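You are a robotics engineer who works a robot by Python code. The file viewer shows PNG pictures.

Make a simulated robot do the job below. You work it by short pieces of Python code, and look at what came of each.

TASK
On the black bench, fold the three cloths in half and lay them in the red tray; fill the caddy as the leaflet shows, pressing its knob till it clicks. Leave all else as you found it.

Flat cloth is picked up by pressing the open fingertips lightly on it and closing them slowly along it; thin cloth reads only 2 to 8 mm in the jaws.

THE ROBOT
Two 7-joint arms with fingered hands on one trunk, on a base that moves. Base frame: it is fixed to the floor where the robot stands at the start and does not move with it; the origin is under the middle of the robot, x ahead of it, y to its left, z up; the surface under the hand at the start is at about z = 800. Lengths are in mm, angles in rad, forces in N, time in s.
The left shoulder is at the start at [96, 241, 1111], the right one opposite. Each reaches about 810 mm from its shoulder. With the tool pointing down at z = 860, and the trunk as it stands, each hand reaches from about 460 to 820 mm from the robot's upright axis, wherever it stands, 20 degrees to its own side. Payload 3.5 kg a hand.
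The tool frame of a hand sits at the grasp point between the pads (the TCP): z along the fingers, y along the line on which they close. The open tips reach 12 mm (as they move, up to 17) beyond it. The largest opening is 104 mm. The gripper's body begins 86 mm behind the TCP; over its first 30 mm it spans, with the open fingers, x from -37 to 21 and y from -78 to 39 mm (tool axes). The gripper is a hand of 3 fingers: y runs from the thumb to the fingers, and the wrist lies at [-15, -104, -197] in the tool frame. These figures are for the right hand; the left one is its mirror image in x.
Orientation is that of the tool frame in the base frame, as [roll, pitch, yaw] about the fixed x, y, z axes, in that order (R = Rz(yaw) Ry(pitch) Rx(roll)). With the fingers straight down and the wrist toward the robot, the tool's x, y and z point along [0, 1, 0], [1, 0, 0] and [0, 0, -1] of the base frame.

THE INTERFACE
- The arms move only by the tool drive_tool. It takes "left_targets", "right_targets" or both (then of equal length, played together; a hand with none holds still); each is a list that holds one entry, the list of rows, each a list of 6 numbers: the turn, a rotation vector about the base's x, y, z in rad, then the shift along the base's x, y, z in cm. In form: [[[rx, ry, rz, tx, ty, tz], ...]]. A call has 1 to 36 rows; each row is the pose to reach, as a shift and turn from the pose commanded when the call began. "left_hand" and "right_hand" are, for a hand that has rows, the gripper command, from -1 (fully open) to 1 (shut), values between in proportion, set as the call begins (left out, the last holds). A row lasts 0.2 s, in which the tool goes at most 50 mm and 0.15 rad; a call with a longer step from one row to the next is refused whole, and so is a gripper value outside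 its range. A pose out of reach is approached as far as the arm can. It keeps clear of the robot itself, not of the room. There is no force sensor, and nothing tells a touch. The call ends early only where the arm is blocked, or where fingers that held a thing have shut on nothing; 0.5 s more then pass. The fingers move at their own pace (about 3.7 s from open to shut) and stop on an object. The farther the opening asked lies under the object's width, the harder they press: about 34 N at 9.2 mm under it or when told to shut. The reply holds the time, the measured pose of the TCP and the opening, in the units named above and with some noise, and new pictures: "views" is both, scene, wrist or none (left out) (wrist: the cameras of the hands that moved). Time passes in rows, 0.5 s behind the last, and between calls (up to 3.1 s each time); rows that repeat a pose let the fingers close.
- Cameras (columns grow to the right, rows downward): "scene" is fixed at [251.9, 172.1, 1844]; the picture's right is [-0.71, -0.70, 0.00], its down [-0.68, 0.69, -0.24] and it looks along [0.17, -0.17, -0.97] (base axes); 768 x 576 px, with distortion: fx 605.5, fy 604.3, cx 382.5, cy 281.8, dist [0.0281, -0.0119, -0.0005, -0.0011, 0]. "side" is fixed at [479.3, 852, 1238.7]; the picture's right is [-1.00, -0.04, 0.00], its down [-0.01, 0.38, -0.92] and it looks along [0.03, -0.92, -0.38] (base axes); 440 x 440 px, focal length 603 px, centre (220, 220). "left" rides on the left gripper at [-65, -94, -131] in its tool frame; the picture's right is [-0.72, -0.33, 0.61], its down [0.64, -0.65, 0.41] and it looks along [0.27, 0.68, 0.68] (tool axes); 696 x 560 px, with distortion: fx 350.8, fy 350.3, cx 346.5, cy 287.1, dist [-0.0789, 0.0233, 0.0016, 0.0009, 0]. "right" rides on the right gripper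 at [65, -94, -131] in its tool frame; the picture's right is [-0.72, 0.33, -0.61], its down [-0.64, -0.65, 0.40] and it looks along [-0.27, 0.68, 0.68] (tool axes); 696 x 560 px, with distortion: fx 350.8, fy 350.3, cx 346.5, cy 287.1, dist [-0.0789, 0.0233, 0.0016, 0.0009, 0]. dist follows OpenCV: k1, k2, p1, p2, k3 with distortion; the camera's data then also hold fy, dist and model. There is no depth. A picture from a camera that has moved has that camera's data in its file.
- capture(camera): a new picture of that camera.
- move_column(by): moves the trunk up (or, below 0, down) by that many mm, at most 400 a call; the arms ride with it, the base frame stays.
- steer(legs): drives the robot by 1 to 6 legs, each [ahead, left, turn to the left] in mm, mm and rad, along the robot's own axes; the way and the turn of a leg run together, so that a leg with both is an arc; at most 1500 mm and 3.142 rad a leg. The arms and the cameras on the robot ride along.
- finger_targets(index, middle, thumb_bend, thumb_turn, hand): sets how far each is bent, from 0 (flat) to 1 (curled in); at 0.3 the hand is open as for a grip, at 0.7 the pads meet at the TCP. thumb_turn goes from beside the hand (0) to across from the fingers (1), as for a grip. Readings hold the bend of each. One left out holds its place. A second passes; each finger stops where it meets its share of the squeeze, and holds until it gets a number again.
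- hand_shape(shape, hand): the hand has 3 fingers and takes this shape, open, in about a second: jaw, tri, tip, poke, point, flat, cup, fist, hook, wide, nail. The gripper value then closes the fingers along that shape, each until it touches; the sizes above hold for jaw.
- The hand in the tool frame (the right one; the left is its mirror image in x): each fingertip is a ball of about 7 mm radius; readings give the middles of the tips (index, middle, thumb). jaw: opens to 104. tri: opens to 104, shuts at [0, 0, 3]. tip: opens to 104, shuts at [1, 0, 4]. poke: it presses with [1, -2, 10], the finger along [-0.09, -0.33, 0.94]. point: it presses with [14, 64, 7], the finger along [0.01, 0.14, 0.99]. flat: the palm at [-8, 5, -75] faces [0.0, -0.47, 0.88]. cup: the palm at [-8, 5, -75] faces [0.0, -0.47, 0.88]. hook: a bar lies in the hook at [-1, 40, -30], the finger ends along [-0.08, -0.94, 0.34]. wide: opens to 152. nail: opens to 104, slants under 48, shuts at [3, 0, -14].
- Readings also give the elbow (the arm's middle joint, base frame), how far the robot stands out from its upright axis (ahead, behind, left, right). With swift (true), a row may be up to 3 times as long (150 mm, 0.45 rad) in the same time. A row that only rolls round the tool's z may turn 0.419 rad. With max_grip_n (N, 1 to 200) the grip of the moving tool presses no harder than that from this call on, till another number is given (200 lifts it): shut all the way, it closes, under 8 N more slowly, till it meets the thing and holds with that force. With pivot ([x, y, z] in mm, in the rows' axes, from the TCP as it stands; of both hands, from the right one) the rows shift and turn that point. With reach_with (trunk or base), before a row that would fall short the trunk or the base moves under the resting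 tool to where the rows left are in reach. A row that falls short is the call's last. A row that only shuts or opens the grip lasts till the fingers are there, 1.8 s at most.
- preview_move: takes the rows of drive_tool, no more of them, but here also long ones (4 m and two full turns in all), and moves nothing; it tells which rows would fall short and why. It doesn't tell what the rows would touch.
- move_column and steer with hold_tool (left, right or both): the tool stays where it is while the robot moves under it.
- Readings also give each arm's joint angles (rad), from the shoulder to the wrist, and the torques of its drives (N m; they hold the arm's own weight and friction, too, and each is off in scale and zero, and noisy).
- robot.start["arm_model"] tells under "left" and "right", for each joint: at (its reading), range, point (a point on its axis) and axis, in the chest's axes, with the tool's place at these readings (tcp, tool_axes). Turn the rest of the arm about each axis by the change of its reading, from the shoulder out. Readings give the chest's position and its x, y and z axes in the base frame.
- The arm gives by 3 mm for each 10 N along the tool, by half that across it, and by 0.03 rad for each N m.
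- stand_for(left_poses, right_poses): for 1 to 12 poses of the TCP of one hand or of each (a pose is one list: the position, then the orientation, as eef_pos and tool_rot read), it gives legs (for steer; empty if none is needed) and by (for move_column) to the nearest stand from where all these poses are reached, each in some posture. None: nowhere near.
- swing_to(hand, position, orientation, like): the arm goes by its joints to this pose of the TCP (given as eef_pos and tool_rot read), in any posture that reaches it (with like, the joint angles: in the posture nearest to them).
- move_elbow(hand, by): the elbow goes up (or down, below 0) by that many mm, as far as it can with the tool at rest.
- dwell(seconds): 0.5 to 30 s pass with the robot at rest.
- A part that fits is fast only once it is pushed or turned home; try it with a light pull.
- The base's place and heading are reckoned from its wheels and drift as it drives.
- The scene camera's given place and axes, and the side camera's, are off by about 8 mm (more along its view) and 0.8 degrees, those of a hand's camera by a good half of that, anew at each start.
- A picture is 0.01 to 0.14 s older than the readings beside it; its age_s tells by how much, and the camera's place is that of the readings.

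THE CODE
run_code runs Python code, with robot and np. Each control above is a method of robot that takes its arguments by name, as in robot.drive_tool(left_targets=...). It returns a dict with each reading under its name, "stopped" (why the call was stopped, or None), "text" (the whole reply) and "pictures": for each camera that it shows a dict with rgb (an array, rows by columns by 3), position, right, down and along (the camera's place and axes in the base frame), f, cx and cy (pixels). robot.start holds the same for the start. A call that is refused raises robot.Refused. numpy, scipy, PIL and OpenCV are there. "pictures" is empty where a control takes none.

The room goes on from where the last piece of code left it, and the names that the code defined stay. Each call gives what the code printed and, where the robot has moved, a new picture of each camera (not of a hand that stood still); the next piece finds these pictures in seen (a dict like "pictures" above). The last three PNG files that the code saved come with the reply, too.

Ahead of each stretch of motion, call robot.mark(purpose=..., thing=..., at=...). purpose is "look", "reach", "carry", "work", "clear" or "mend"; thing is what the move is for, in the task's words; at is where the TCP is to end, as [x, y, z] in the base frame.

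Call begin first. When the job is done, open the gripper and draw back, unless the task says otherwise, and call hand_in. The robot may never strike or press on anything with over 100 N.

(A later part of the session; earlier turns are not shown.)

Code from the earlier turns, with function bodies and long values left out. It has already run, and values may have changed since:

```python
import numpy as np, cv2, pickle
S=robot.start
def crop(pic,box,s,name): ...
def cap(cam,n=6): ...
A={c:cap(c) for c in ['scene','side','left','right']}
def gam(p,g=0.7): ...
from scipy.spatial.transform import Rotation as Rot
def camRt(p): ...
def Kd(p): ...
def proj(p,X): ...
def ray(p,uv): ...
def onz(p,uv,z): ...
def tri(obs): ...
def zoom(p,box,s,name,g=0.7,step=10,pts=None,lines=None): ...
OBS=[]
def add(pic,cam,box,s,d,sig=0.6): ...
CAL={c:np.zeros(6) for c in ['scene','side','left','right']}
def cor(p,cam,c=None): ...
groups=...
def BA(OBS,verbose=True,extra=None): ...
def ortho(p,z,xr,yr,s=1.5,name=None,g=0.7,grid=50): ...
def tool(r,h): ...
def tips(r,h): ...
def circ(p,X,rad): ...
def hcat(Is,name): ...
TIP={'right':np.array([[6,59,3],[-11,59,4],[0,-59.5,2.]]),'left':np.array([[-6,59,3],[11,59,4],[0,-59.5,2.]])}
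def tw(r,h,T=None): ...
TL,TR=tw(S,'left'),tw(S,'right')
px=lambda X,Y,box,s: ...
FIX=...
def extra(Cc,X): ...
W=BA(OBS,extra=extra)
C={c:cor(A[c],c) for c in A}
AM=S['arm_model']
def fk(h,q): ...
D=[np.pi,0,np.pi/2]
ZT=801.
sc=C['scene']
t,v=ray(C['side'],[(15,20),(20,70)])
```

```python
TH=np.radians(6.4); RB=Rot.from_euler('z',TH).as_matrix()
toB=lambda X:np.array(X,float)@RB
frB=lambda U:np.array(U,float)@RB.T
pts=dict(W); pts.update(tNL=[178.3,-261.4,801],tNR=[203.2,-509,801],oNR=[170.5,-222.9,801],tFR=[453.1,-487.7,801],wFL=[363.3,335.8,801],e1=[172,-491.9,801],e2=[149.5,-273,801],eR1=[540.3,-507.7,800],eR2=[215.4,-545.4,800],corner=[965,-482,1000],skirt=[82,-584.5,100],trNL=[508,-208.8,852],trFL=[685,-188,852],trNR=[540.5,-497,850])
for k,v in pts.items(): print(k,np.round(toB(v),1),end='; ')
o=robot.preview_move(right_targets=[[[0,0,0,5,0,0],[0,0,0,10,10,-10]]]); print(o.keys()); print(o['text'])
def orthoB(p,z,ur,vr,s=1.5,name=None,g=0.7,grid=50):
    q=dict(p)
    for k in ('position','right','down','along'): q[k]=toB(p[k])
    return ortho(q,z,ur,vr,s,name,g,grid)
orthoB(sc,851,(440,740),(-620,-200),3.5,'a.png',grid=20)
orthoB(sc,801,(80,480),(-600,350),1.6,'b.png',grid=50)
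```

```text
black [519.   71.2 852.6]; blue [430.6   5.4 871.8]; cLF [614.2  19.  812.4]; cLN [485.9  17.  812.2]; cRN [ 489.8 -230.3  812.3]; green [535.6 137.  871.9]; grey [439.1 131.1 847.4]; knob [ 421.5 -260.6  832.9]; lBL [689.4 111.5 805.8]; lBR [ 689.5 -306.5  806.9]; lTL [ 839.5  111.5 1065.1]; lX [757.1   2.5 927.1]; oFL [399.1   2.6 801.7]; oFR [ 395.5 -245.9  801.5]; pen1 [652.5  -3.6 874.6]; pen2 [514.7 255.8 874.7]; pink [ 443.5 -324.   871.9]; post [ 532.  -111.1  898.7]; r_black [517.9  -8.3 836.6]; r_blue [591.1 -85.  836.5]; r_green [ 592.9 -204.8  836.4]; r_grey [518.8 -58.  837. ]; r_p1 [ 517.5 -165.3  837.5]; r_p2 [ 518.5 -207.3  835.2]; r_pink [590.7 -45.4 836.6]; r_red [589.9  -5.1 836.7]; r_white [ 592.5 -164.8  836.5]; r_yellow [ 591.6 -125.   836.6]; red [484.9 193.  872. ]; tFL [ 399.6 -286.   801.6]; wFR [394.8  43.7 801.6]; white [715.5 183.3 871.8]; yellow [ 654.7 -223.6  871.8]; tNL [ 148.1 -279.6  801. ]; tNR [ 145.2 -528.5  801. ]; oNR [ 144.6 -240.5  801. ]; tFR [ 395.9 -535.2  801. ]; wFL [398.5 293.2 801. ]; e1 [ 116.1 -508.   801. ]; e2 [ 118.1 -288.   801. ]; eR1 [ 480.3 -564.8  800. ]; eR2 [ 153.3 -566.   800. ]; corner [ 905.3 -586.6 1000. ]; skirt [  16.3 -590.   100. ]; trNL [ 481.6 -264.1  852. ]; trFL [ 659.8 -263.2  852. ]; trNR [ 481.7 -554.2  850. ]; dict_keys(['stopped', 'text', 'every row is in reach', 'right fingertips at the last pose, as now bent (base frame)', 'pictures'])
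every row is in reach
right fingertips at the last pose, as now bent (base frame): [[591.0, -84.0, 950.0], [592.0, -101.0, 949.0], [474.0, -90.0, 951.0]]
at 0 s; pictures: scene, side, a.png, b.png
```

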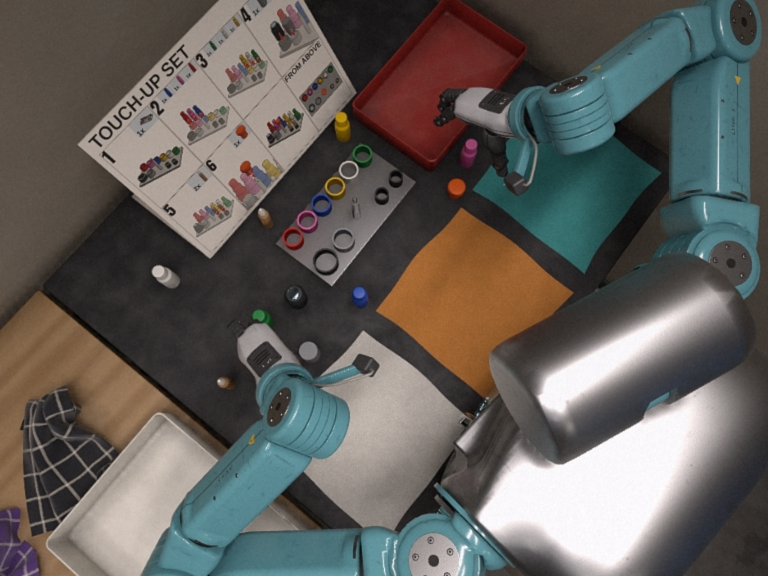

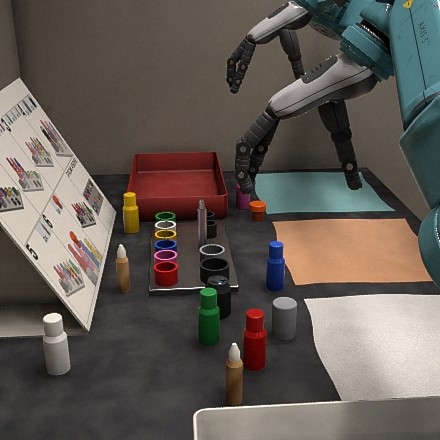

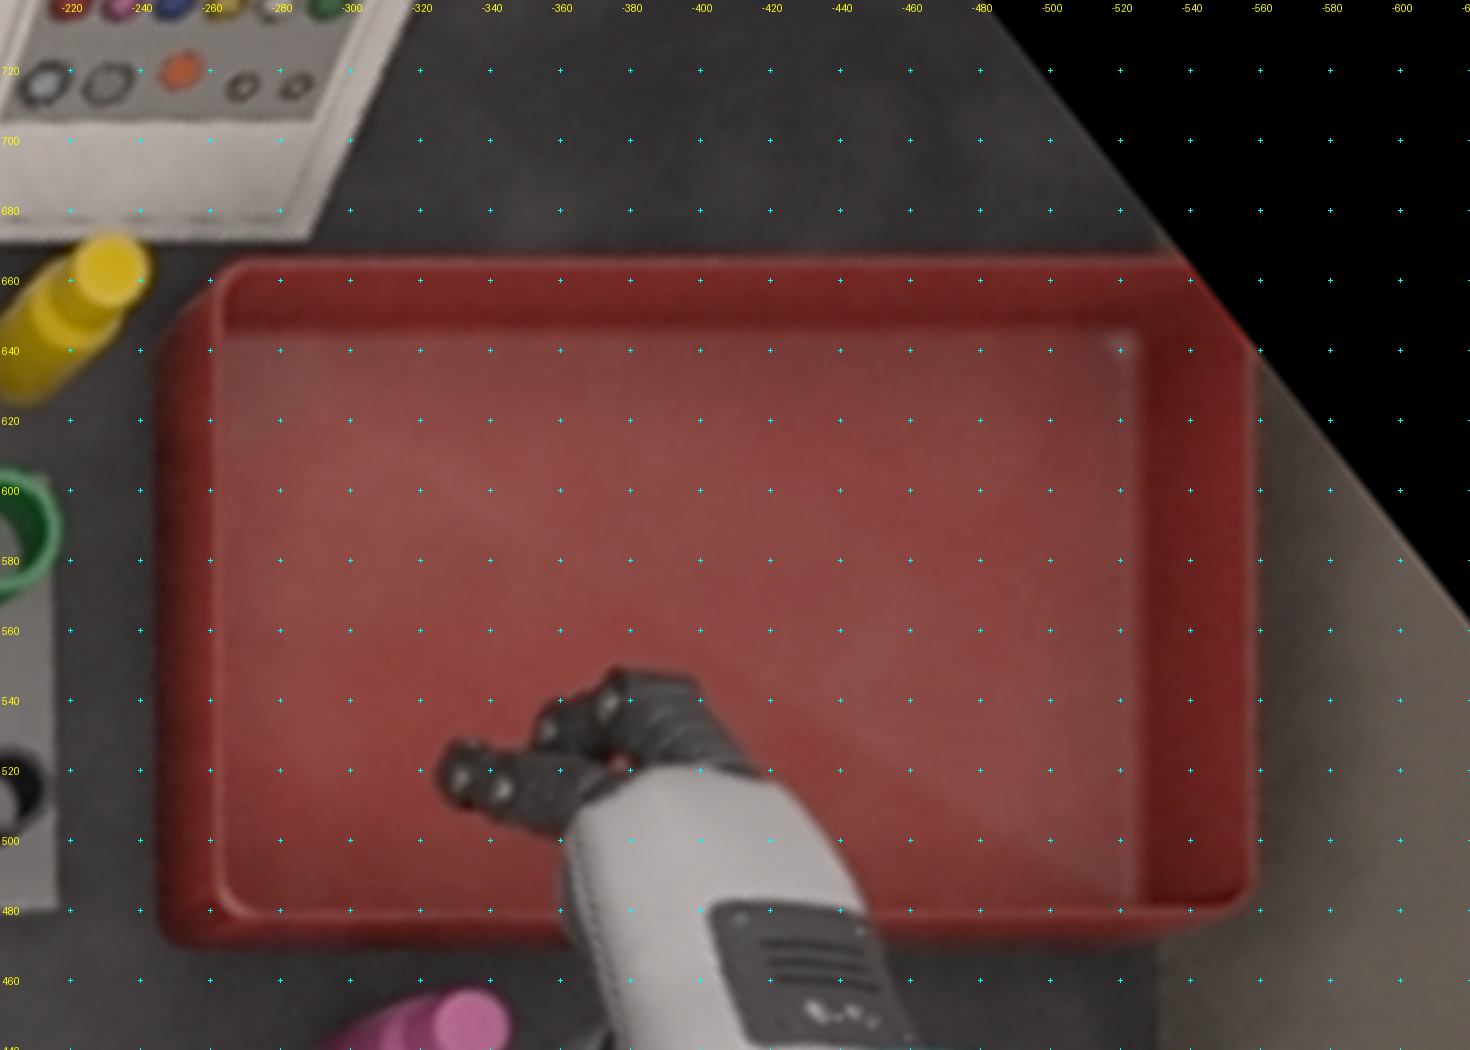

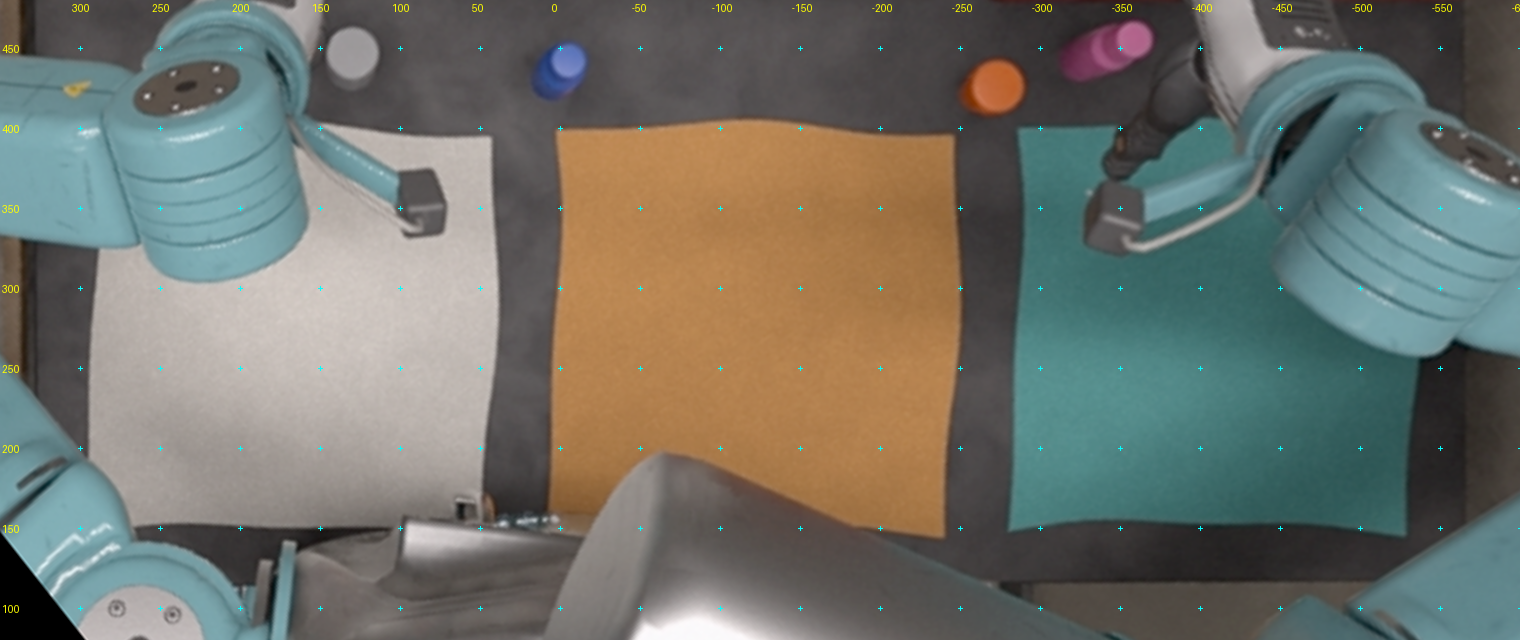

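```python
def fkJ(h,q):
    m=AM[h]; R=np.eye(3); t=np.zeros(3); pts=[]; ax=[]
    for i in range(7):
        a=np.array(m['axis'][i]); a=a/np.linalg.norm(a); p=np.array(m['point'][i]); pts.append(R@p+t); ax.append(R@a)
        th=q[i]-m['at'][i]; K=np.array([[0,-a[2],a[1]],[a[2],0,-a[0]],[-a[1],a[0],0]]); Ri=np.eye(3)+np.sin(th)*K+(1-np.cos(th))*K@K
        t=R@(p-Ri@p)+t; R=R@Ri
    P=R@np.array(m['tcp'])+t; pts=np.array(pts); ax=np.array(ax)
    U,_,Vt=np.linalg.svd(R@np.array(m['tool_axes']).T)
    return U@Vt,P,pts,np.vstack([np.cross(ax,P-pts).T,ax.T*200])
def ik(h,Rt,Pt,q0,it=40):
    q=np.array(q0,float); rg=np.array(AM[h]['range'])
    for k in range(it):
        R,P,pts,J=fkJ(h,q); e=np.r_[Pt-P,200*Rot.from_matrix(Rt@R.T).as_rotvec()]
        n=np.linalg.norm(e)
        if n<0.05: break
        if n>60: e*=60/n
        free=np.ones(7,bool)
        for _ in range(3):
            Jf=J*free; dq=Jf.T@np.linalg.solve(Jf@Jf.T+25*np.eye(6),e)
            bad=free&(((q+dq<rg[:,0])&(q<=rg[:,0]+1e-6))|((q+dq>rg[:,1])&(q>=rg[:,1]-1e-6)))
            if not bad.any(): break
            free&=~bad
        q=np.clip(q+dq,rg[:,0],rg[:,1])
    return q,n
def family(h,Rt,Pt,seeds=None):
    rg=np.array(AM[h]['range']); out=[]
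    for q0 in (seeds or [AM[h]['at'],[.3,.3,0,1.5,0,-.5,0],[1,.8,-.8,1.5,1,-1,1]]):
        q,e=ik(h,Rt,Pt,q0,80)
        if e<0.5: break
    else: return []
    for sgn in (1,-1):
        qq=q.copy(); nprev=None; lst=[]
        for k in range(60):
            R,P,pts,J=fkJ(h,qq); n=np.linalg.svd(J)[2][-1]
            if nprev is None: n=n*np.sign(n[2]+1e-9)*sgn
            elif n@nprev<0: n=-n
            nprev=n; qn=qq+0.12*n
            if (qn<rg[:,0]).any() or (qn>rg[:,1]).any(): break
            qq,e=ik(h,Rt,Pt,qn,6)
            if e>0.5: break
            lst.append(qq.copy())
        out=(lst[::-1]+[q]) if sgn==1 else out+lst
    return out
RD=np.array([[0,1,0],[1,0,0],[0,0,-1.]])
def ori(yaw=0,pitch=0,roll=0):
    # bench frame; yaw CCW, pitch>0 fingers forward, roll>0 wrist to the left
    return Rot.from_euler('z',yaw,degrees=True).as_matrix()@Rot.from_euler('y',-pitch,degrees=True).as_matrix()@Rot.from_euler('x',-roll,degrees=True).as_matrix()@RD
def chestB(bu,bv,phi,dz=0):
    Rz=Rot.from_euler('z',phi,degrees=True).as_matrix()
    return Rz@np.array(S['chest axes']).T,np.array([bu,bv,0])+Rz@np.array([76,0,1115.6+dz])
def show(h,st,P,R,nm=''):
    Rc,tc=chestB(*st); F=family(h,Rc.T@R,Rc.T@(np.array(P,float)-tc))
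    if not F: print(nm,h,'NONE'); return
    s=nm+' '+h+': '
    for q in (F[0],F[len(F)//4],F[len(F)//2],F[3*len(F)//4],F[-1]):
        s+=str(np.round(Rc@fkJ(h,q)[2][3]+tc).astype(int))+' '
    print(s,'q4 %.2f'%F[0][3],'q',np.round(F[len(F)//2],1)); return F
for st in [(-120,-190,-10,80),(-120,-150,-15,80),(-100,-170,-15,150)]:
    print(st)
    show('left',st,(630,-305,935),ori(-12,20),'far');show('right',st,(630,-490,935),ori(-12,20),'far')
    show('left',st,(525,-305,820),ori(-12,0),'rel');show('right',st,(525,-490,820),ori(-12,0),'rel')
    show('left',st,(275,-305,812),ori(-12,0),'teal');show('right',st,(275,-490,812),ori(-12,0),'teal')
    show('left',st,(275,-305,1010),ori(-12,0),'tealup');show('right',st,(275,-490,1010),ori(-12,0),'tealup')
    show('left',st,(275,-20,812),ori(0,0),'or');show('right',st,(275,-205,812),ori(0,0),'or')
```

```text
(-120, -190, -10, 80)
far left: [ 231 -120 1040] [ 267  -68 1052] [ 297  -38 1100] [ 309  -42 1162] [ 298  -78 1214]  q4 0.89 q [ 1.5  0.  -1.3  0.9  0.3 -0.9  1.1]
far right: [ 198 -393 1054] [ 190 -475 1035] [ 195 -546 1081] [ 210 -560 1159] [ 224 -520 1219]  q4 0.93 q [ 1.4  0.3 -1.   0.9  0.3 -0.8  0.8]
rel left: [ 193 -116  993] [ 238  -61 1007] [ 280  -33 1058] [ 303  -42 1125] [ 296  -84 1183]  q4 1.00 q [ 1.3  0.  -1.3  1.   0.5 -1.1  1.1]
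rel right: [ 161 -379 1003] [ 143 -478  976] [ 153 -568 1025] [ 182 -596 1111] [ 214 -554 1193]  q4 1.14 q [ 1.1  0.4 -0.9  1.1  0.5 -1.1  0.7]
teal left: [-17 -90 915] [111 -16 907] [239   3 988] [ 301  -45 1123] [ 264 -137 1240]  q4 1.90 q [ 1.   0.1 -1.5  1.9  0.2 -1.7  1.6]
teal right: [ -47 -338  908] [ -83 -540  905] [ -23 -686 1016] [  41 -713 1105] [ 123 -679 1204]  q4 2.25 q [ 0.6  0.9 -0.9  2.3  0.3 -1.3  1.2]
tealup left: [ 310  -30 1148] [ 310  -25 1241] [ 275  -39 1332] [ 208  -71 1402] [ 121 -116 1435]  q4 2.10 q [ 2.3  0.  -1.9  2.1  1.3 -1.3  2.1]
tealup right: [  56 -668 1031] [  43 -715 1114] [  36 -728 1188] [  32 -722 1255] [  32 -693 1330]  q4 2.49 q [ 1.7  1.1 -1.4  2.5  1.  -1.5  1.4]
or left: [-90 -60 922] [-43 152 921] [  94  264 1016] [ 175  265 1084] [ 257  211 1164]  q4 2.49 q [ 0.3  1.  -0.9  2.5  0.  -1.5  1.4]
or right: [ -78 -312  918] [  33 -441  906] [ 152 -499  990] [ 228 -466 1129] [ 219 -361 1246]  q4 1.95 q [ 1.1  0.1 -1.6  1.9  0.2 -1.7  1.5]
(-120, -150, -15, 80)
far left: [ 235 -112 1041] [ 274  -61 1048] [ 311  -27 1100] [ 323  -32 1162] [ 310  -67 1214]  q4 0.89 q [ 1.5  0.1 -1.3  0.9  0.3 -1.   1.1]
far right: [ 199 -385 1102] [ 189 -427 1074] [ 185 -484 1091] [ 194 -503 1145] [ 205 -477 1188]  q4 0.64 q [ 1.4  0.1 -0.8  0.6  0.3 -0.7  0.5]
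rel left: [ 197 -108  997] [ 245  -56 1005] [ 294  -25 1059] [ 316  -39 1133] [ 303  -83 1187]  q4 0.98 q [ 1.3  0.1 -1.3  1.   0.5 -1.1  1.1]
rel right: [ 163 -372 1029] [ 143 -448 1001] [ 145 -529 1044] [ 167 -550 1117] [ 194 -512 1181]  q4 0.93 q [ 1.2  0.3 -1.   0.9  0.6 -1.   0.6]
teal left: [  3 -69 918] [133  -9 913] [256  -1 994] [ 309  -52 1127] [ 261 -137 1241]  q4 1.83 q [ 1.1  0.1 -1.5  1.8  0.2 -1.8  1.6]
teal right: [ -35 -323  905] [ -89 -516  908] [ -55 -650 1014] [   1 -684 1107] [  77 -660 1206]  q4 2.15 q [ 0.6  0.9 -0.9  2.2  0.3 -1.2  1. ]
tealup left: [ 321  -35 1155] [ 319  -31 1247] [ 281  -43 1335] [ 212  -70 1401] [ 125 -107 1430]  q4 2.03 q [ 2.3 -0.  -1.9  2.   1.3 -1.3  2.1]
tealup right: [  29 -613 1003] [   3 -680 1098] [  -7 -698 1176] [ -10 -695 1243] [  -6 -664 1328]  q4 2.38 q [ 1.6  1.1 -1.3  2.4  1.  -1.4  1.2]
or left: [-97 -22 930] [-18 181 920] [ 136  273 1004] [ 226  261 1075] [ 309  183 1164]  q4 2.51 q [ 0.4  1.  -1.   2.5 -0.  -1.6  1.5]
or right: [ -88 -276  918] [   6 -420  904] [ 118 -494  989] [ 199 -472 1129] [ 201 -350 1256]  q4 1.97 q [ 1.   0.2 -1.6  2.   0.2 -1.6  1.4]
(-100, -170, -15, 150)
far left: [ 225 -124 1070] [ 267  -65 1071] [ 316  -26 1121] [ 341  -34 1195] [ 335  -77 1251]  q4 0.98 q [ 1.3  0.1 -1.2  1.   0.1 -0.9  1.2]
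far right: [ 197 -397 1122] [ 186 -451 1101] [ 190 -505 1127] [ 207 -520 1181] [ 223 -494 1223]  q4 0.70 q [ 1.3  0.1 -1.   0.7  0.2 -0.6  0.8]
rel left: [ 190 -120 1041] [ 235  -65 1041] [ 291  -33 1086] [ 326  -47 1156] [ 323  -93 1209]  q4 0.97 q [ 1.1  0.1 -1.3  1.   0.3 -1.   1.1]
rel right: [ 163 -386 1072] [ 143 -457 1048] [ 151 -528 1080] [ 180 -552 1144] [ 210 -523 1199]  q4 0.87 q [ 1.1  0.2 -0.9  0.9  0.4 -0.9  0.6]
teal left: [-18 -68 987] [107  -1 966] [ 242    3 1026] [ 313  -61 1138] [ 285 -158 1242]  q4 1.76 q [ 0.9  0.1 -1.6  1.8  0.  -1.6  1.6]
teal right: [ -62 -330  974] [-106 -518  975] [ -49 -651 1058] [  30 -687 1141] [ 120 -660 1221]  q4 2.04 q [ 0.5  0.8 -1.   2.   0.1 -1.1  1.1]
tealup left: [ 333  -40 1170] [ 345  -48 1242] [ 327  -71 1336] [ 271 -108 1416] [ 203 -142 1455]  q4 2.12 q [ 2.1 -0.  -2.   2.1  1.1 -1.5  2.3]
tealup right: [   7 -513  981] [  -6 -645 1060] [   6 -708 1177] [  25 -715 1267] [  54 -683 1365]  q4 2.45 q [ 1.2  1.1 -1.2  2.4  0.7 -1.5  1.2]
or left: [-108  -27 1014] [ -52  165 1008] [ 109  262 1066] [ 212  251 1115] [ 309  176 1172]  q4 2.34 q [ 0.1  0.9 -0.9  2.3 -0.2 -1.4  1.5]
or right: [ -99 -293  991] [ -23 -417  962] [ 101 -491 1019] [ 194 -476 1120] [ 228 -382 1230]  q4 1.80 q [ 0.9  0.2 -1.6  1.8  0.  -1.5  1.4]
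at 0 s; pictures: none, as the robot has not moved
```

```python
LOG=[]
last=dict(S)
def upd(r):
    global last
    last={**last,**{k:v for k,v in r.items() if k not in('pictures',)}}; LOG.append({k:v for k,v in last.items() if k not in('arm_model','pictures','text')}); return r
robot.mark(purpose='reach',thing='white cloth',at=frB([275,167,812]).tolist())
r=upd(robot.steer(legs=[[-220,0,0]])); print(r['text'])
B={c:cap(c,4) for c in ['scene','side','left','right']}
crop(gam(B['scene'],.6),(300,150,768,576),3,'a.png')
```

```text
time_s: 2.0
left_eef_pos: [196.5, 213.8, 1021.6]
left_tool_rot: [3.14, 0.0, 1.571]
left_grip_width: 103.6
left_shape: jaw
left_bend: [0.3, 0.3, 0.3, 0.97]
left_fingertips: [[-5.9, 58.4, 2.9], [11.1, 59.1, 4.6], [-0.2, -59.1, 2.5]]
left_joint angles: [1.466, 0.904, -0.689, 2.505, 1.258, -2.009, 1.274]
left_joint torques: [9.24, 0.51, 5.19, -1.3, -0.57, 0.35, 0.15]
left_elbow: [78.0, 466.0, 1070.0]
right_eef_pos: [217.8, -190.2, 1053.2]
right_tool_rot: [3.142, 0.0, 1.571]
right_grip_width: 103.6
right_shape: jaw
right_bend: [0.3, 0.3, 0.3, 0.97]
right_fingertips: [[6.0, 58.1, 3.1], [-11.1, 59.7, 3.3], [0.1, -58.4, 1.8]]
right_joint angles: [1.965, 0.932, -1.175, 2.365, 1.391, -1.773, 1.361]
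right_joint torques: [8.68, -0.67, 3.97, -3.66, -0.43, -0.06, 0.15]
right_elbow: [77.0, -467.0, 1159.0]
trunk travel left (down, up): [-210.0, 545.0]
robot x, y, heading: [-213.4, -3.0, 0.005]
stands out: [510.0, 240.0, 540.0, 540.0]
chest position: [-139.0, -0.8, 1115.6]
chest axes: [[0.9775, 0.0009, -0.2109], [-0.0009, 1.0, 0.0], [0.2109, 0.0002, 0.9775]]
at 2 s; pictures: scene, right, left, side, a.png
```

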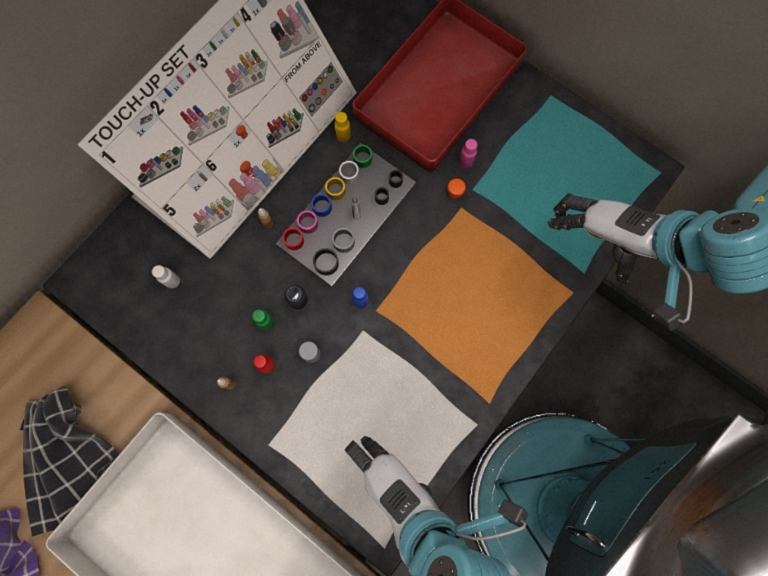

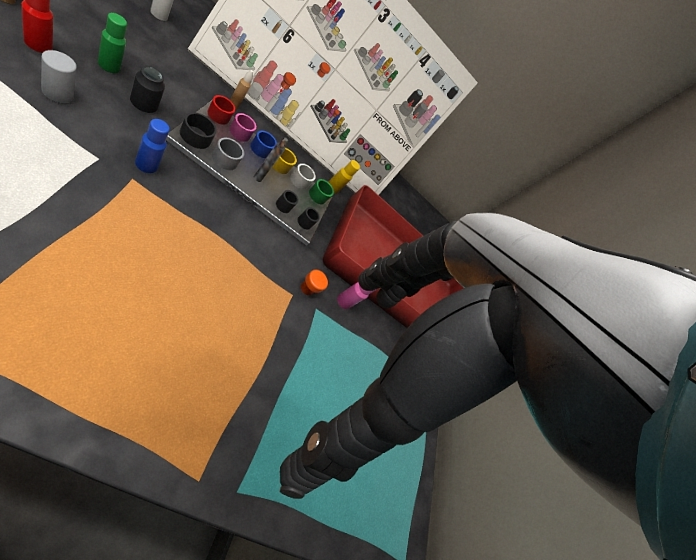

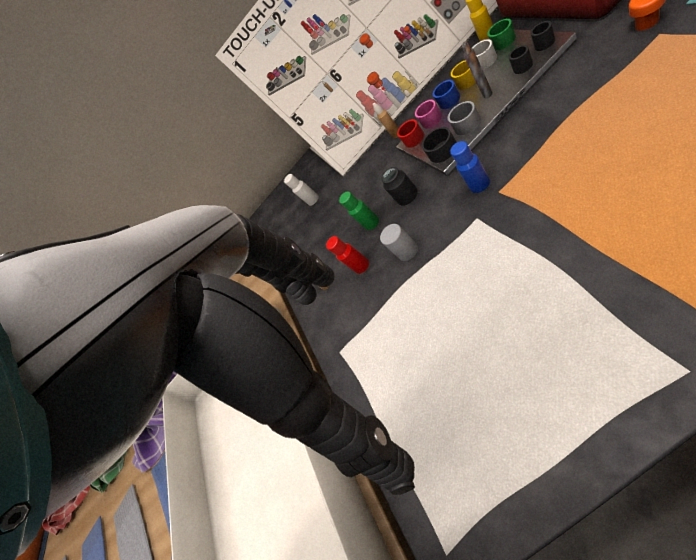

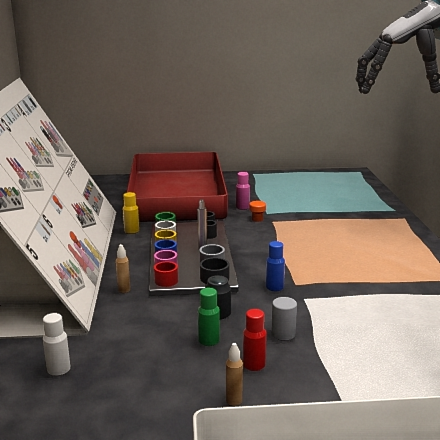

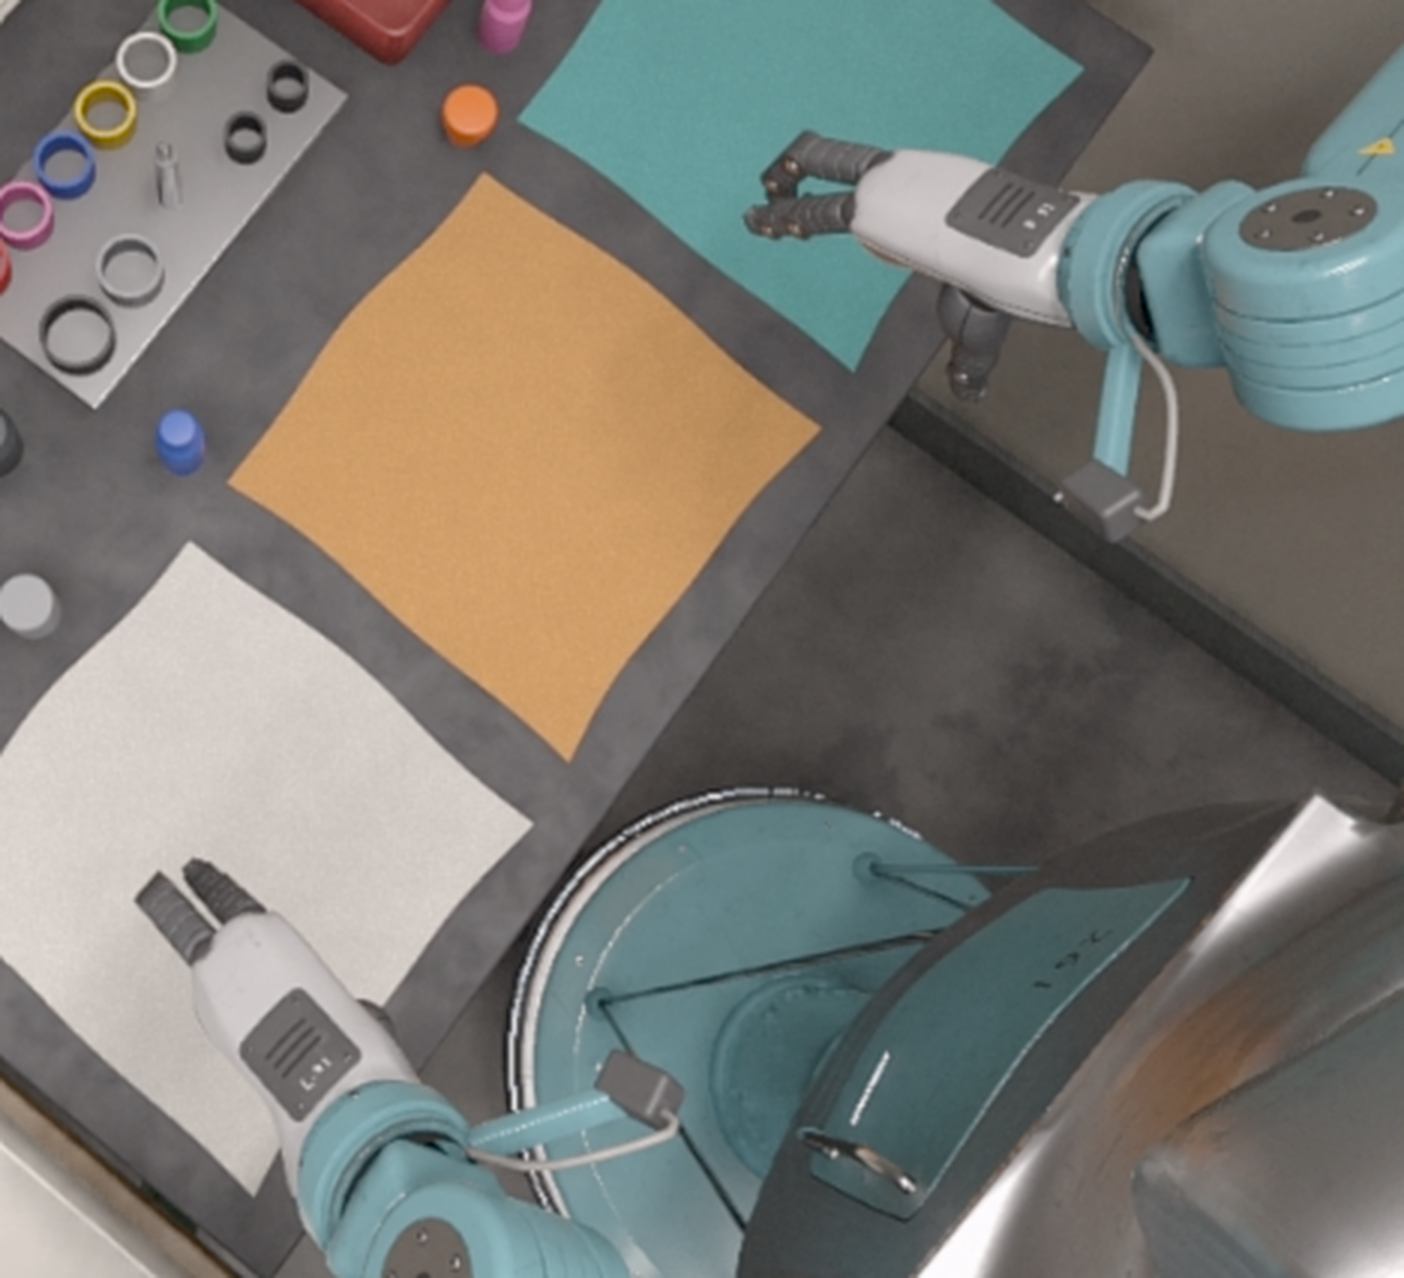

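```python
from scipy.ndimage import map_coordinates, gaussian_filter
print('skirting',toB(onz(sc,px(892,425,(300,150),3),0)),toB(onz(sc,px(1390,785,(300,150),3),0)))
print('base rim',[np.round(onz(sc,px(X,Y,(300,150),3),z)) for z in(200,) for X,Y in [(760,790),(560,880),(505,1050),(920,835)]])
_G={}
def grads(p):
    k=id(p['rgb'])
    if k not in _G:
        im=(p['rgb']/255.)**0.6
        _G[k]=(p['rgb'],np.dstack([gaussian_filter(im[...,c],0.7,order=(0,1)) for c in range(3)]),np.dstack([gaussian_filter(im[...,c],0.7,order=(1,0)) for c in range(3)]))
        if len(_G)>12: _G.pop(next(iter(_G)))
    return _G[k][1:]
def circle(c,r,n=48):
    th=np.linspace(0,2*np.pi,n,endpoint=False); return np.array(c,float)+r*np.c_[np.cos(th),np.sin(th),0*th]
def cpts(p,c,r,n=48):
    uv=proj(p,circle(c,r,n)); t=np.roll(uv,-1,0)-np.roll(uv,1,0); nn=np.c_[t[:,1],-t[:,0]]; return uv,nn/np.linalg.norm(nn,axis=1,keepdims=True)
def escore(p,uv,nn,offs):
    gx,gy=grads(p); U=(uv[None]+offs[:,None]).astype(np.float32)
    co=[U[...,1].ravel(),U[...,0].ravel()]
    g=np.stack([map_coordinates(gx[...,c],co,order=1).reshape(U.shape[:2])*nn[None,:,0]+map_coordinates(gy[...,c],co,order=1).reshape(U.shape[:2])*nn[None,:,1] for c in range(3)],-1)
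    return (np.linalg.norm(g,axis=-1)**0.8).mean(1)
def bestoff(p,uv,nn,rad):
    o=np.zeros(2)
    for st,R_ in((0.5,rad),(0.1,0.5)):
        a=np.arange(-R_,R_+1e-6,st); offs=np.array(np.meshgrid(a,a)).reshape(2,-1).T+o; s=escore(p,uv,nn,offs); o=offs[s.argmax()]
    return o,s.max()
def fitcirc(p,c,radii,rad=3):
    L=[cpts(p,c,r) for r in radii]; o,s=bestoff(p,np.vstack([l[0] for l in L]),np.vstack([l[1] for l in L]),rad); return proj(p,c)[0]+o,s,o
for n in ['r_red','r_yellow','r_white','r_green','r_grey','r_black','r_p1','blue','green','grey','knob','black']:
    for cam in('left','right'):
        p=C[cam]; u=proj(p,W[n])[0]
        if not(15<u[0]<680 and 15<u[1]<545): continue
        rs=np.arange(5,28,.25); s=np.array([escore(p,*cpts(p,W[n],r),np.zeros((1,2)))[0] for r in rs])
        pk=[(float(rs[i]),round(float(s[i]),3)) for i in range(1,len(rs)-1) if s[i]>s[i-1] and s[i]>s[i+1] and s[i]>.5*s.max()]
        print(n,cam,pk)
```

```text
skirting [  -4.06 -585.35    0.  ] [-589.92 -582.25    0.  ]
base rim [array([ -49., -163.,  200.]), array([ 25.,  19., 200.]), array([-37., 156., 200.]), array([-174., -232.,  200.])]
r_red left [(14.25, 0.255), (17.5, 0.193)]
r_red right [(14.25, 0.281), (17.5, 0.223)]
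r_yellow left [(14.25, 0.348), (17.5, 0.31)]
r_yellow right [(14.25, 0.413), (17.5, 0.381)]
r_white left [(14.25, 0.352), (17.75, 0.425)]
r_white right [(14.25, 0.446), (17.75, 0.462)]
r_green left [(14.25, 0.31), (17.5, 0.252)]
r_green right [(14.25, 0.325), (17.5, 0.246)]
r_grey left [(16.25, 0.339), (19.5, 0.284)]
r_grey right [(16.25, 0.358), (19.25, 0.302)]
r_black left [(19.25, 0.158)]
r_black right [(19.0, 0.176), (21.5, 0.136)]
r_p1 left [(9.75, 0.269)]
r_p1 right [(9.75, 0.196), (11.25, 0.166)]
blue left [(10.0, 0.197)]
green left [(10.0, 0.184)]
grey left [(15.25, 0.282)]
knob right [(15.5, 0.242)]
black left [(8.0, 0.148), (11.5, 0.16)]
at 2 s; pictures: none, as the robot has not moved
```

```python
RAD=dict(r_red=[14.3,17.6],r_pink=[14.3,17.6],r_blue=[14.3,17.6],r_yellow=[14.3,17.6],r_white=[14.3,17.6],r_green=[14.3,17.6],r_grey=[16.25,19.4],r_black=[19.15,22.2],r_p1=[9.75,12.7],r_p2=[9.75,12.7],
  red=[10],pink=[10],blue=[10],yellow=[10],white=[10],green=[10],grey=[15.2],knob=[15.5])
W['r_p2'][2]=W['r_p1'][2]=836.6
# leaflet plane
LP=np.array([W[k] for k in('lBL','lBR','lTL','lX')]); Lc=LP.mean(0); Ln=np.linalg.svd(LP-Lc)[2][2]
Le1=W['lBR']-W['lBL']; Le1-=Ln*(Le1@Ln); Le1/=np.linalg.norm(Le1); Le2=np.cross(Ln,Le1); Le2*=-np.sign(Le2[2]); L0=W['lTL']-Ln*((W['lTL']-Lc)@Ln)
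def rect(p,O,e1,e2,w,h,s=1.):
    a,b=np.meshgrid(np.arange(w)/s,np.arange(h)/s); X=O+a.reshape(-1,1)*e1+b.reshape(-1,1)*e2
    uv=proj(p,X).astype(np.float32); R,t=camRt(p); c=(X-t)@R.T; uv[(c[:,2]<=0)|(np.hypot(c[:,0],c[:,1])>1.6*c[:,2])]=-100
    return cv2.remap(p['rgb'],uv[:,0].reshape(h,w),uv[:,1].reshape(h,w),cv2.INTER_CUBIC)
REF=rect(C['scene'],L0,Le1,Le2,430,310)
def prep(im):
    f=(im/255.).astype(np.float32)**.6; return cv2.GaussianBlur(f,(0,0),1.0)-cv2.GaussianBlur(f,(0,0),6)
REFp=prep(REF)
cs=cv2.goodFeaturesToTrack(cv2.cvtColor(REF,cv2.COLOR_RGB2GRAY),60,.03,28,blockSize=9).reshape(-1,2).astype(int)
cs=[c for c in cs if 24<c[0]<400 and 24<c[1]<280 and REF[c[1]-14:c[1]+15,c[0]-14:c[0]+15].sum(2).min()>0]
for i,c in enumerate(cs): W['L%d'%i]=L0+c[0]*Le1+c[1]*Le2
LN=['L%d'%i for i in range(len(cs))]; print(len(cs))
def subpk(M):
    j,i=np.unravel_index(M.argmax(),M.shape)
    if not(0<j<M.shape[0]-1 and 0<i<M.shape[1]-1): return None,0
    f=lambda a,b,c:.5*(a-c)/(a-2*b+c)
    return np.array([i+f(*M[j,i-1:i+2]),j+f(*M[j-1:j+2,i])]),M[j,i]
def inside(p,u,m=12): return m<u[0]<p['rgb'].shape[1]-m and m<u[1]<p['rgb'].shape[0]-m
def leafobs(p,sr=10,thr=.8):
    im=rect(p,L0,Le1,Le2,430,310); f=prep(im); out={}; hw=13
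    for n,c in zip(LN,cs):
        if not inside(p,proj(p,W[n])[0],18): continue
        M=cv2.matchTemplate(f[c[1]-hw-sr:c[1]+hw+sr+1,c[0]-hw-sr:c[0]+hw+sr+1],REFp[c[1]-hw:c[1]+hw+1,c[0]-hw:c[0]+hw+1],cv2.TM_CCOEFF_NORMED)
        o,s=subpk(M)
        if s>thr: d=c+o-sr; out[n]=proj(p,L0+d[0]*Le1+d[1]*Le2)[0]
    return out
def circobs(p,names,rad=3,thr=.12):
    out={}
    for n in names:
        if not inside(p,proj(p,W[n])[0],22): continue
        u,s,o=fitcirc(p,W[n],RAD[n],rad)
        if s>thr and np.abs(o).max()<rad: out[n]=u
    return out
GS={0:np.zeros(3)}   # drift per stand: world = Rz(g2)*(reported)+g[:2]
def cor2(p,cam,st,c=None,g=None):
    q=cor(p,cam,c)
    if cam in('left','right'):
        g=GS[st] if g is None else g; Rz=Rot.from_euler('z',g[2]).as_matrix()
        for k in('right','down','along'): q[k]=Rz@q[k]
        q['position']=Rz@q['position']+[g[0],g[1],0]
    return q
GS[1]=np.zeros(3)
VIEWS=[]
for c in('scene','left','right','side'):
    man={o[2]:(o[3],o[4]) for o in OBS if o[1]==c}
    p=C[c] if c!='scene' else cor(B['scene'],'scene')
    ob={} if c=='side' else {**leafobs(p),**circobs(p,[n for n in RAD if n in man or c=='scene'],1.5)}
    d={**man,**{k:(v,.3 if k not in('red','pink','blue','yellow','white','green','knob') else .4) for k,v in ob.items()}}
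    VIEWS.append(dict(p=A[c],cam=c,st=0,ob=d)); print(c,len(ob))
for c in('left','right'):
    p=cor2(B[c],c,1); ob=leafobs(p); print(c,len(ob),np.mean([ob[k]-proj(p,W[k])[0] for k in ob],0))
    ob2=circobs(p,RAD,4); print({k:np.round(v-proj(p,W[k])[0],1).tolist() for k,v in ob2.items()})
    VIEWS.append(dict(p=B[c],cam=c,st=1,ob={k:(v,.3) for k,v in {**ob,**ob2}.items()}))
```

```text
41
scene 58
left 37
right 45
side 0
left 20 [ 0.07 -1.34]
{'r_red': [-0.7, -2.4], 'r_pink': [-1.0, -2.0], 'r_blue': [-1.0, -2.0], 'r_yellow': [-1.3, -1.7], 'r_white': [-1.2, -1.5], 'r_green': [-1.4, -1.4], 'r_grey': [-1.4, -2.2], 'r_black': [-1.3, -2.6], 'r_p1': [-1.6, -1.8], 'r_p2': [-1.4, -1.8], 'red': [-0.1, -3.6], 'blue': [-1.8, -2.6], 'white': [0.3, -2.5], 'green': [-0.3, -2.7], 'grey': [-1.1, -3.9]}
right 30 [2.05 1.11]
{'r_pink': [3.3, 0.2], 'r_blue': [3.1, 0.0], 'r_yellow': [2.7, -0.2], 'r_white': [2.4, -0.1], 'r_green': [2.3, -0.4], 'r_grey': [3.9, -0.1], 'r_p1': [3.2, -0.3], 'r_p2': [2.6, -0.3], 'yellow': [2.1, 0.3], 'knob': [2.3, -1.1]}
at 2 s; pictures: none, as the robot has not moved
```

```python
def cap(cam,n=4):
    ps=[robot.capture(camera=cam)['pictures'][cam] for i in range(n)]
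    p=dict(ps[-1]); p['rgb']=np.clip(np.mean([q['rgb'].astype(float) for q in ps],0)+.5,0,255).astype(np.uint8)
    for k in('position','right','down','along'): p[k]=np.mean([q[k] for q in ps],0)
    return p
ps=[robot.capture(camera='left')['pictures']['left'] for i in range(6)]
print(np.array([np.r_[q['position'],q['along']*1000] for q in ps]))
from scipy.sparse import lil_matrix
CAMS=['scene','side','left','right']
def vcam(v,c=None,g=None,e=None):
    c=CAL[v['cam']] if c is None else c; e=v.get('e',np.zeros(6)) if e is None else e
    return cor2(v['p'],v['cam'],v['st'],c+e,g)
def BA2(VIEWS,fixW=False,show=()):
    cnt={}
    for v in VIEWS:
        for k in v['ob']: cnt[k]=cnt.get(k,0)+1
    names=[k for k in cnt if cnt[k]>1 and k in W]; ix={n:i for i,n in enumerate(names)}
    sts=sorted({v['st'] for v in VIEWS}-{0}); hv=[i for i,v in enumerate(VIEWS) if v['cam'] in('left','right')]
    o1=24;o2=o1+3*len(sts);o3=o2+6*len(hv)
    x0=np.concatenate([CAL[c] for c in CAMS]+[GS[s] for s in sts]+[VIEWS[i].get('e',np.zeros(6)) for i in hv]+[W[n] for n in names])
    blocks=[]
    for i,v in enumerate(VIEWS):
        ks=[k for k in v['ob'] if k in ix]
        if not ks: continue
        ci=CAMS.index(v['cam']); cols=list(range(6*ci,6*ci+6)); gi=ei=None
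        if i in hv:
            ei=o2+6*hv.index(i); cols+=list(range(ei,ei+6))
            if v['st']: gi=o1+3*sts.index(v['st']); cols+=list(range(gi,gi+3))
        blocks.append((v,ks,np.array([ix[k] for k in ks]),np.array([v['ob'][k][0] for k in ks]),np.array([v['ob'][k][1] for k in ks])[:,None],ci,gi,ei,cols))
    def bres(b,x):
        v,ks,ii,uv,sg,ci,gi,ei,cols=b
        q=vcam(v,x[6*ci:6*ci+6],x[gi:gi+3] if gi else np.zeros(3),x[ei:ei+6] if ei else np.zeros(6))
        return ((proj(q,x[o3:].reshape(-1,3)[ii])-uv)/sg).ravel()
    def prior(x):
        X=x[o3:].reshape(-1,3); r=[]
        for j,c in enumerate(CAMS): r.append(x[6*j:6*j+6]/((1 if j<2 else .55)*np.array([.008]*3+[4.5,4.5,7])))
        r.append((x[o1:o2].reshape(-1,3)/[30,30,.05]).ravel()); r.append((x[o2:o3].reshape(-1,6)/([.0012]*3+[.45]*3)).ravel())
        for g in groups:
            z=X[[ix[n] for n in g if n in ix],2]
            if len(z): r.append((z-z.mean())/0.3)
        r.append(extra({c:x[6*j:6*j+6] for j,c in enumerate(CAMS)},None)); return np.concatenate(r)
    x=x0.copy(); n=len(x)
    for it in range(8):
        Js=[];rs=[]
        for b in blocks:
            r0=bres(b,x); J=np.zeros((len(r0),n))
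            for c in b[8]:
                y=x.copy(); y[c]+=1e-5; J[:,c]=(bres(b,y)-r0)/1e-5
            for a in range(3):
                y=x.copy(); y[o3+a::3]+=1e-4; d=(bres(b,y)-r0)/1e-4
                J[np.arange(len(r0)),o3+3*np.repeat(b[2],2)+a]=d
            w=np.repeat(1/np.sqrt(1+(r0.reshape(-1,2)**2).sum(1)/4),2); Js.append(J*w[:,None]); rs.append(r0*w)
        if it==0:
            r0=prior(x); Jp=np.zeros((len(r0),n))
            for c in range(n):
                y=x.copy(); y[c]+=1e-5; Jp[:,c]=(prior(y)-r0)/1e-5
        Js.append(Jp); rs.append(prior(x)); J=np.vstack(Js); r=np.concatenate(rs); H=J.T@J+1e-6*np.eye(n)
        x=x-np.linalg.solve(H,J.T@r)
    sd=np.sqrt(np.diag(np.linalg.inv(H)))
    for j,c in enumerate(CAMS): CAL[c]=x[6*j:6*j+6]; print(c,np.round(np.degrees(CAL[c][:3]),2),np.round(CAL[c][3:],1),np.round(sd[6*j+3:6*j+6],1))
    for j,s in enumerate(sts): GS[s]=x[o1+3*j:o1+3*j+3]; print('stand',s,np.round(GS[s][:2],1),round(np.degrees(GS[s][2]),2))
    for j,i in enumerate(hv): VIEWS[i]['e']=x[o2+6*j:o2+6*j+6]
    for k in names: W[k]=x[o3:].reshape(-1,3)[ix[k]]
    print('rms px',[round(float(np.median(np.linalg.norm(bres(b,x).reshape(-1,2)*b[4],axis=1))),2) for b in blocks])
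    for k in show: print(k,np.round(toB(W[k]),1),np.round(sd[o3+3*ix[k]:o3+3*ix[k]+3],1))
BA2(VIEWS,show=['r_red','r_green','r_p2','post','blue','oFL','oFR','wFR','tFL'])
B['scene_c']=cor(B['scene'],'scene')
orthoB(B['scene_c'],801.5,(80,480),(-600,350),1.6,'b.png',grid=50)
```

```text
[[ 103.5  149.1 1151.9  683.9  269.2 -678.1]
 [ 103.5  149.1 1151.9  683.9  269.2 -678.1]
 [ 103.5  149.1 1151.9  683.9  269.2 -678.1]
 [ 103.5  149.1 1151.9  683.9  269.2 -678.1]
 [ 103.5  149.1 1151.9  683.9  269.2 -678.1]
 [ 103.5  149.1 1151.9  683.9  269.2 -678.1]]
scene [0.56 0.07 0.09] [-1.5  5.6 -7.4] [2.2 2.3 2.2]
side [-0.2   0.23 -0.16] [3.6 1.5 6.3] [1.8 1.4 2.9]
left [-0.3  -0.3  -0.07] [ 3.4 -0.7 -6.6] [0.7 0.7 0.9]
right [-0.11  0.2   0.1 ] [-3.1 -2.4 -6.8] [0.7 0.8 1. ]
stand 1 [-6.4  0.5] 0.15
rms px [0.07, 0.07, 0.07, 0.14, 0.06, 0.05]
r_red [590.8  -5.5 836.3] [1.  0.7 1.1]
r_green [ 593.5 -204.9  836.2] [1.1 0.9 1.1]
r_p2 [ 518.6 -207.8  836.3] [1.  0.8 1.2]
post [ 532.1 -111.2  898.5] [0.9 0.8 1.1]
blue [430.8   5.4 871.5] [0.7 0.7 1. ]
oFL [399.3   2.4 801.2] [0.8 0.8 1.3]
oFR [ 395.9 -245.9  801.1] [0.9 1.  1.3]
wFR [395.   43.5 801.1] [0.8 0.8 1.3]
tFL [ 400.  -286.   801.1] [1.  1.1 1.3]
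at 2 s; pictures: b.png
```

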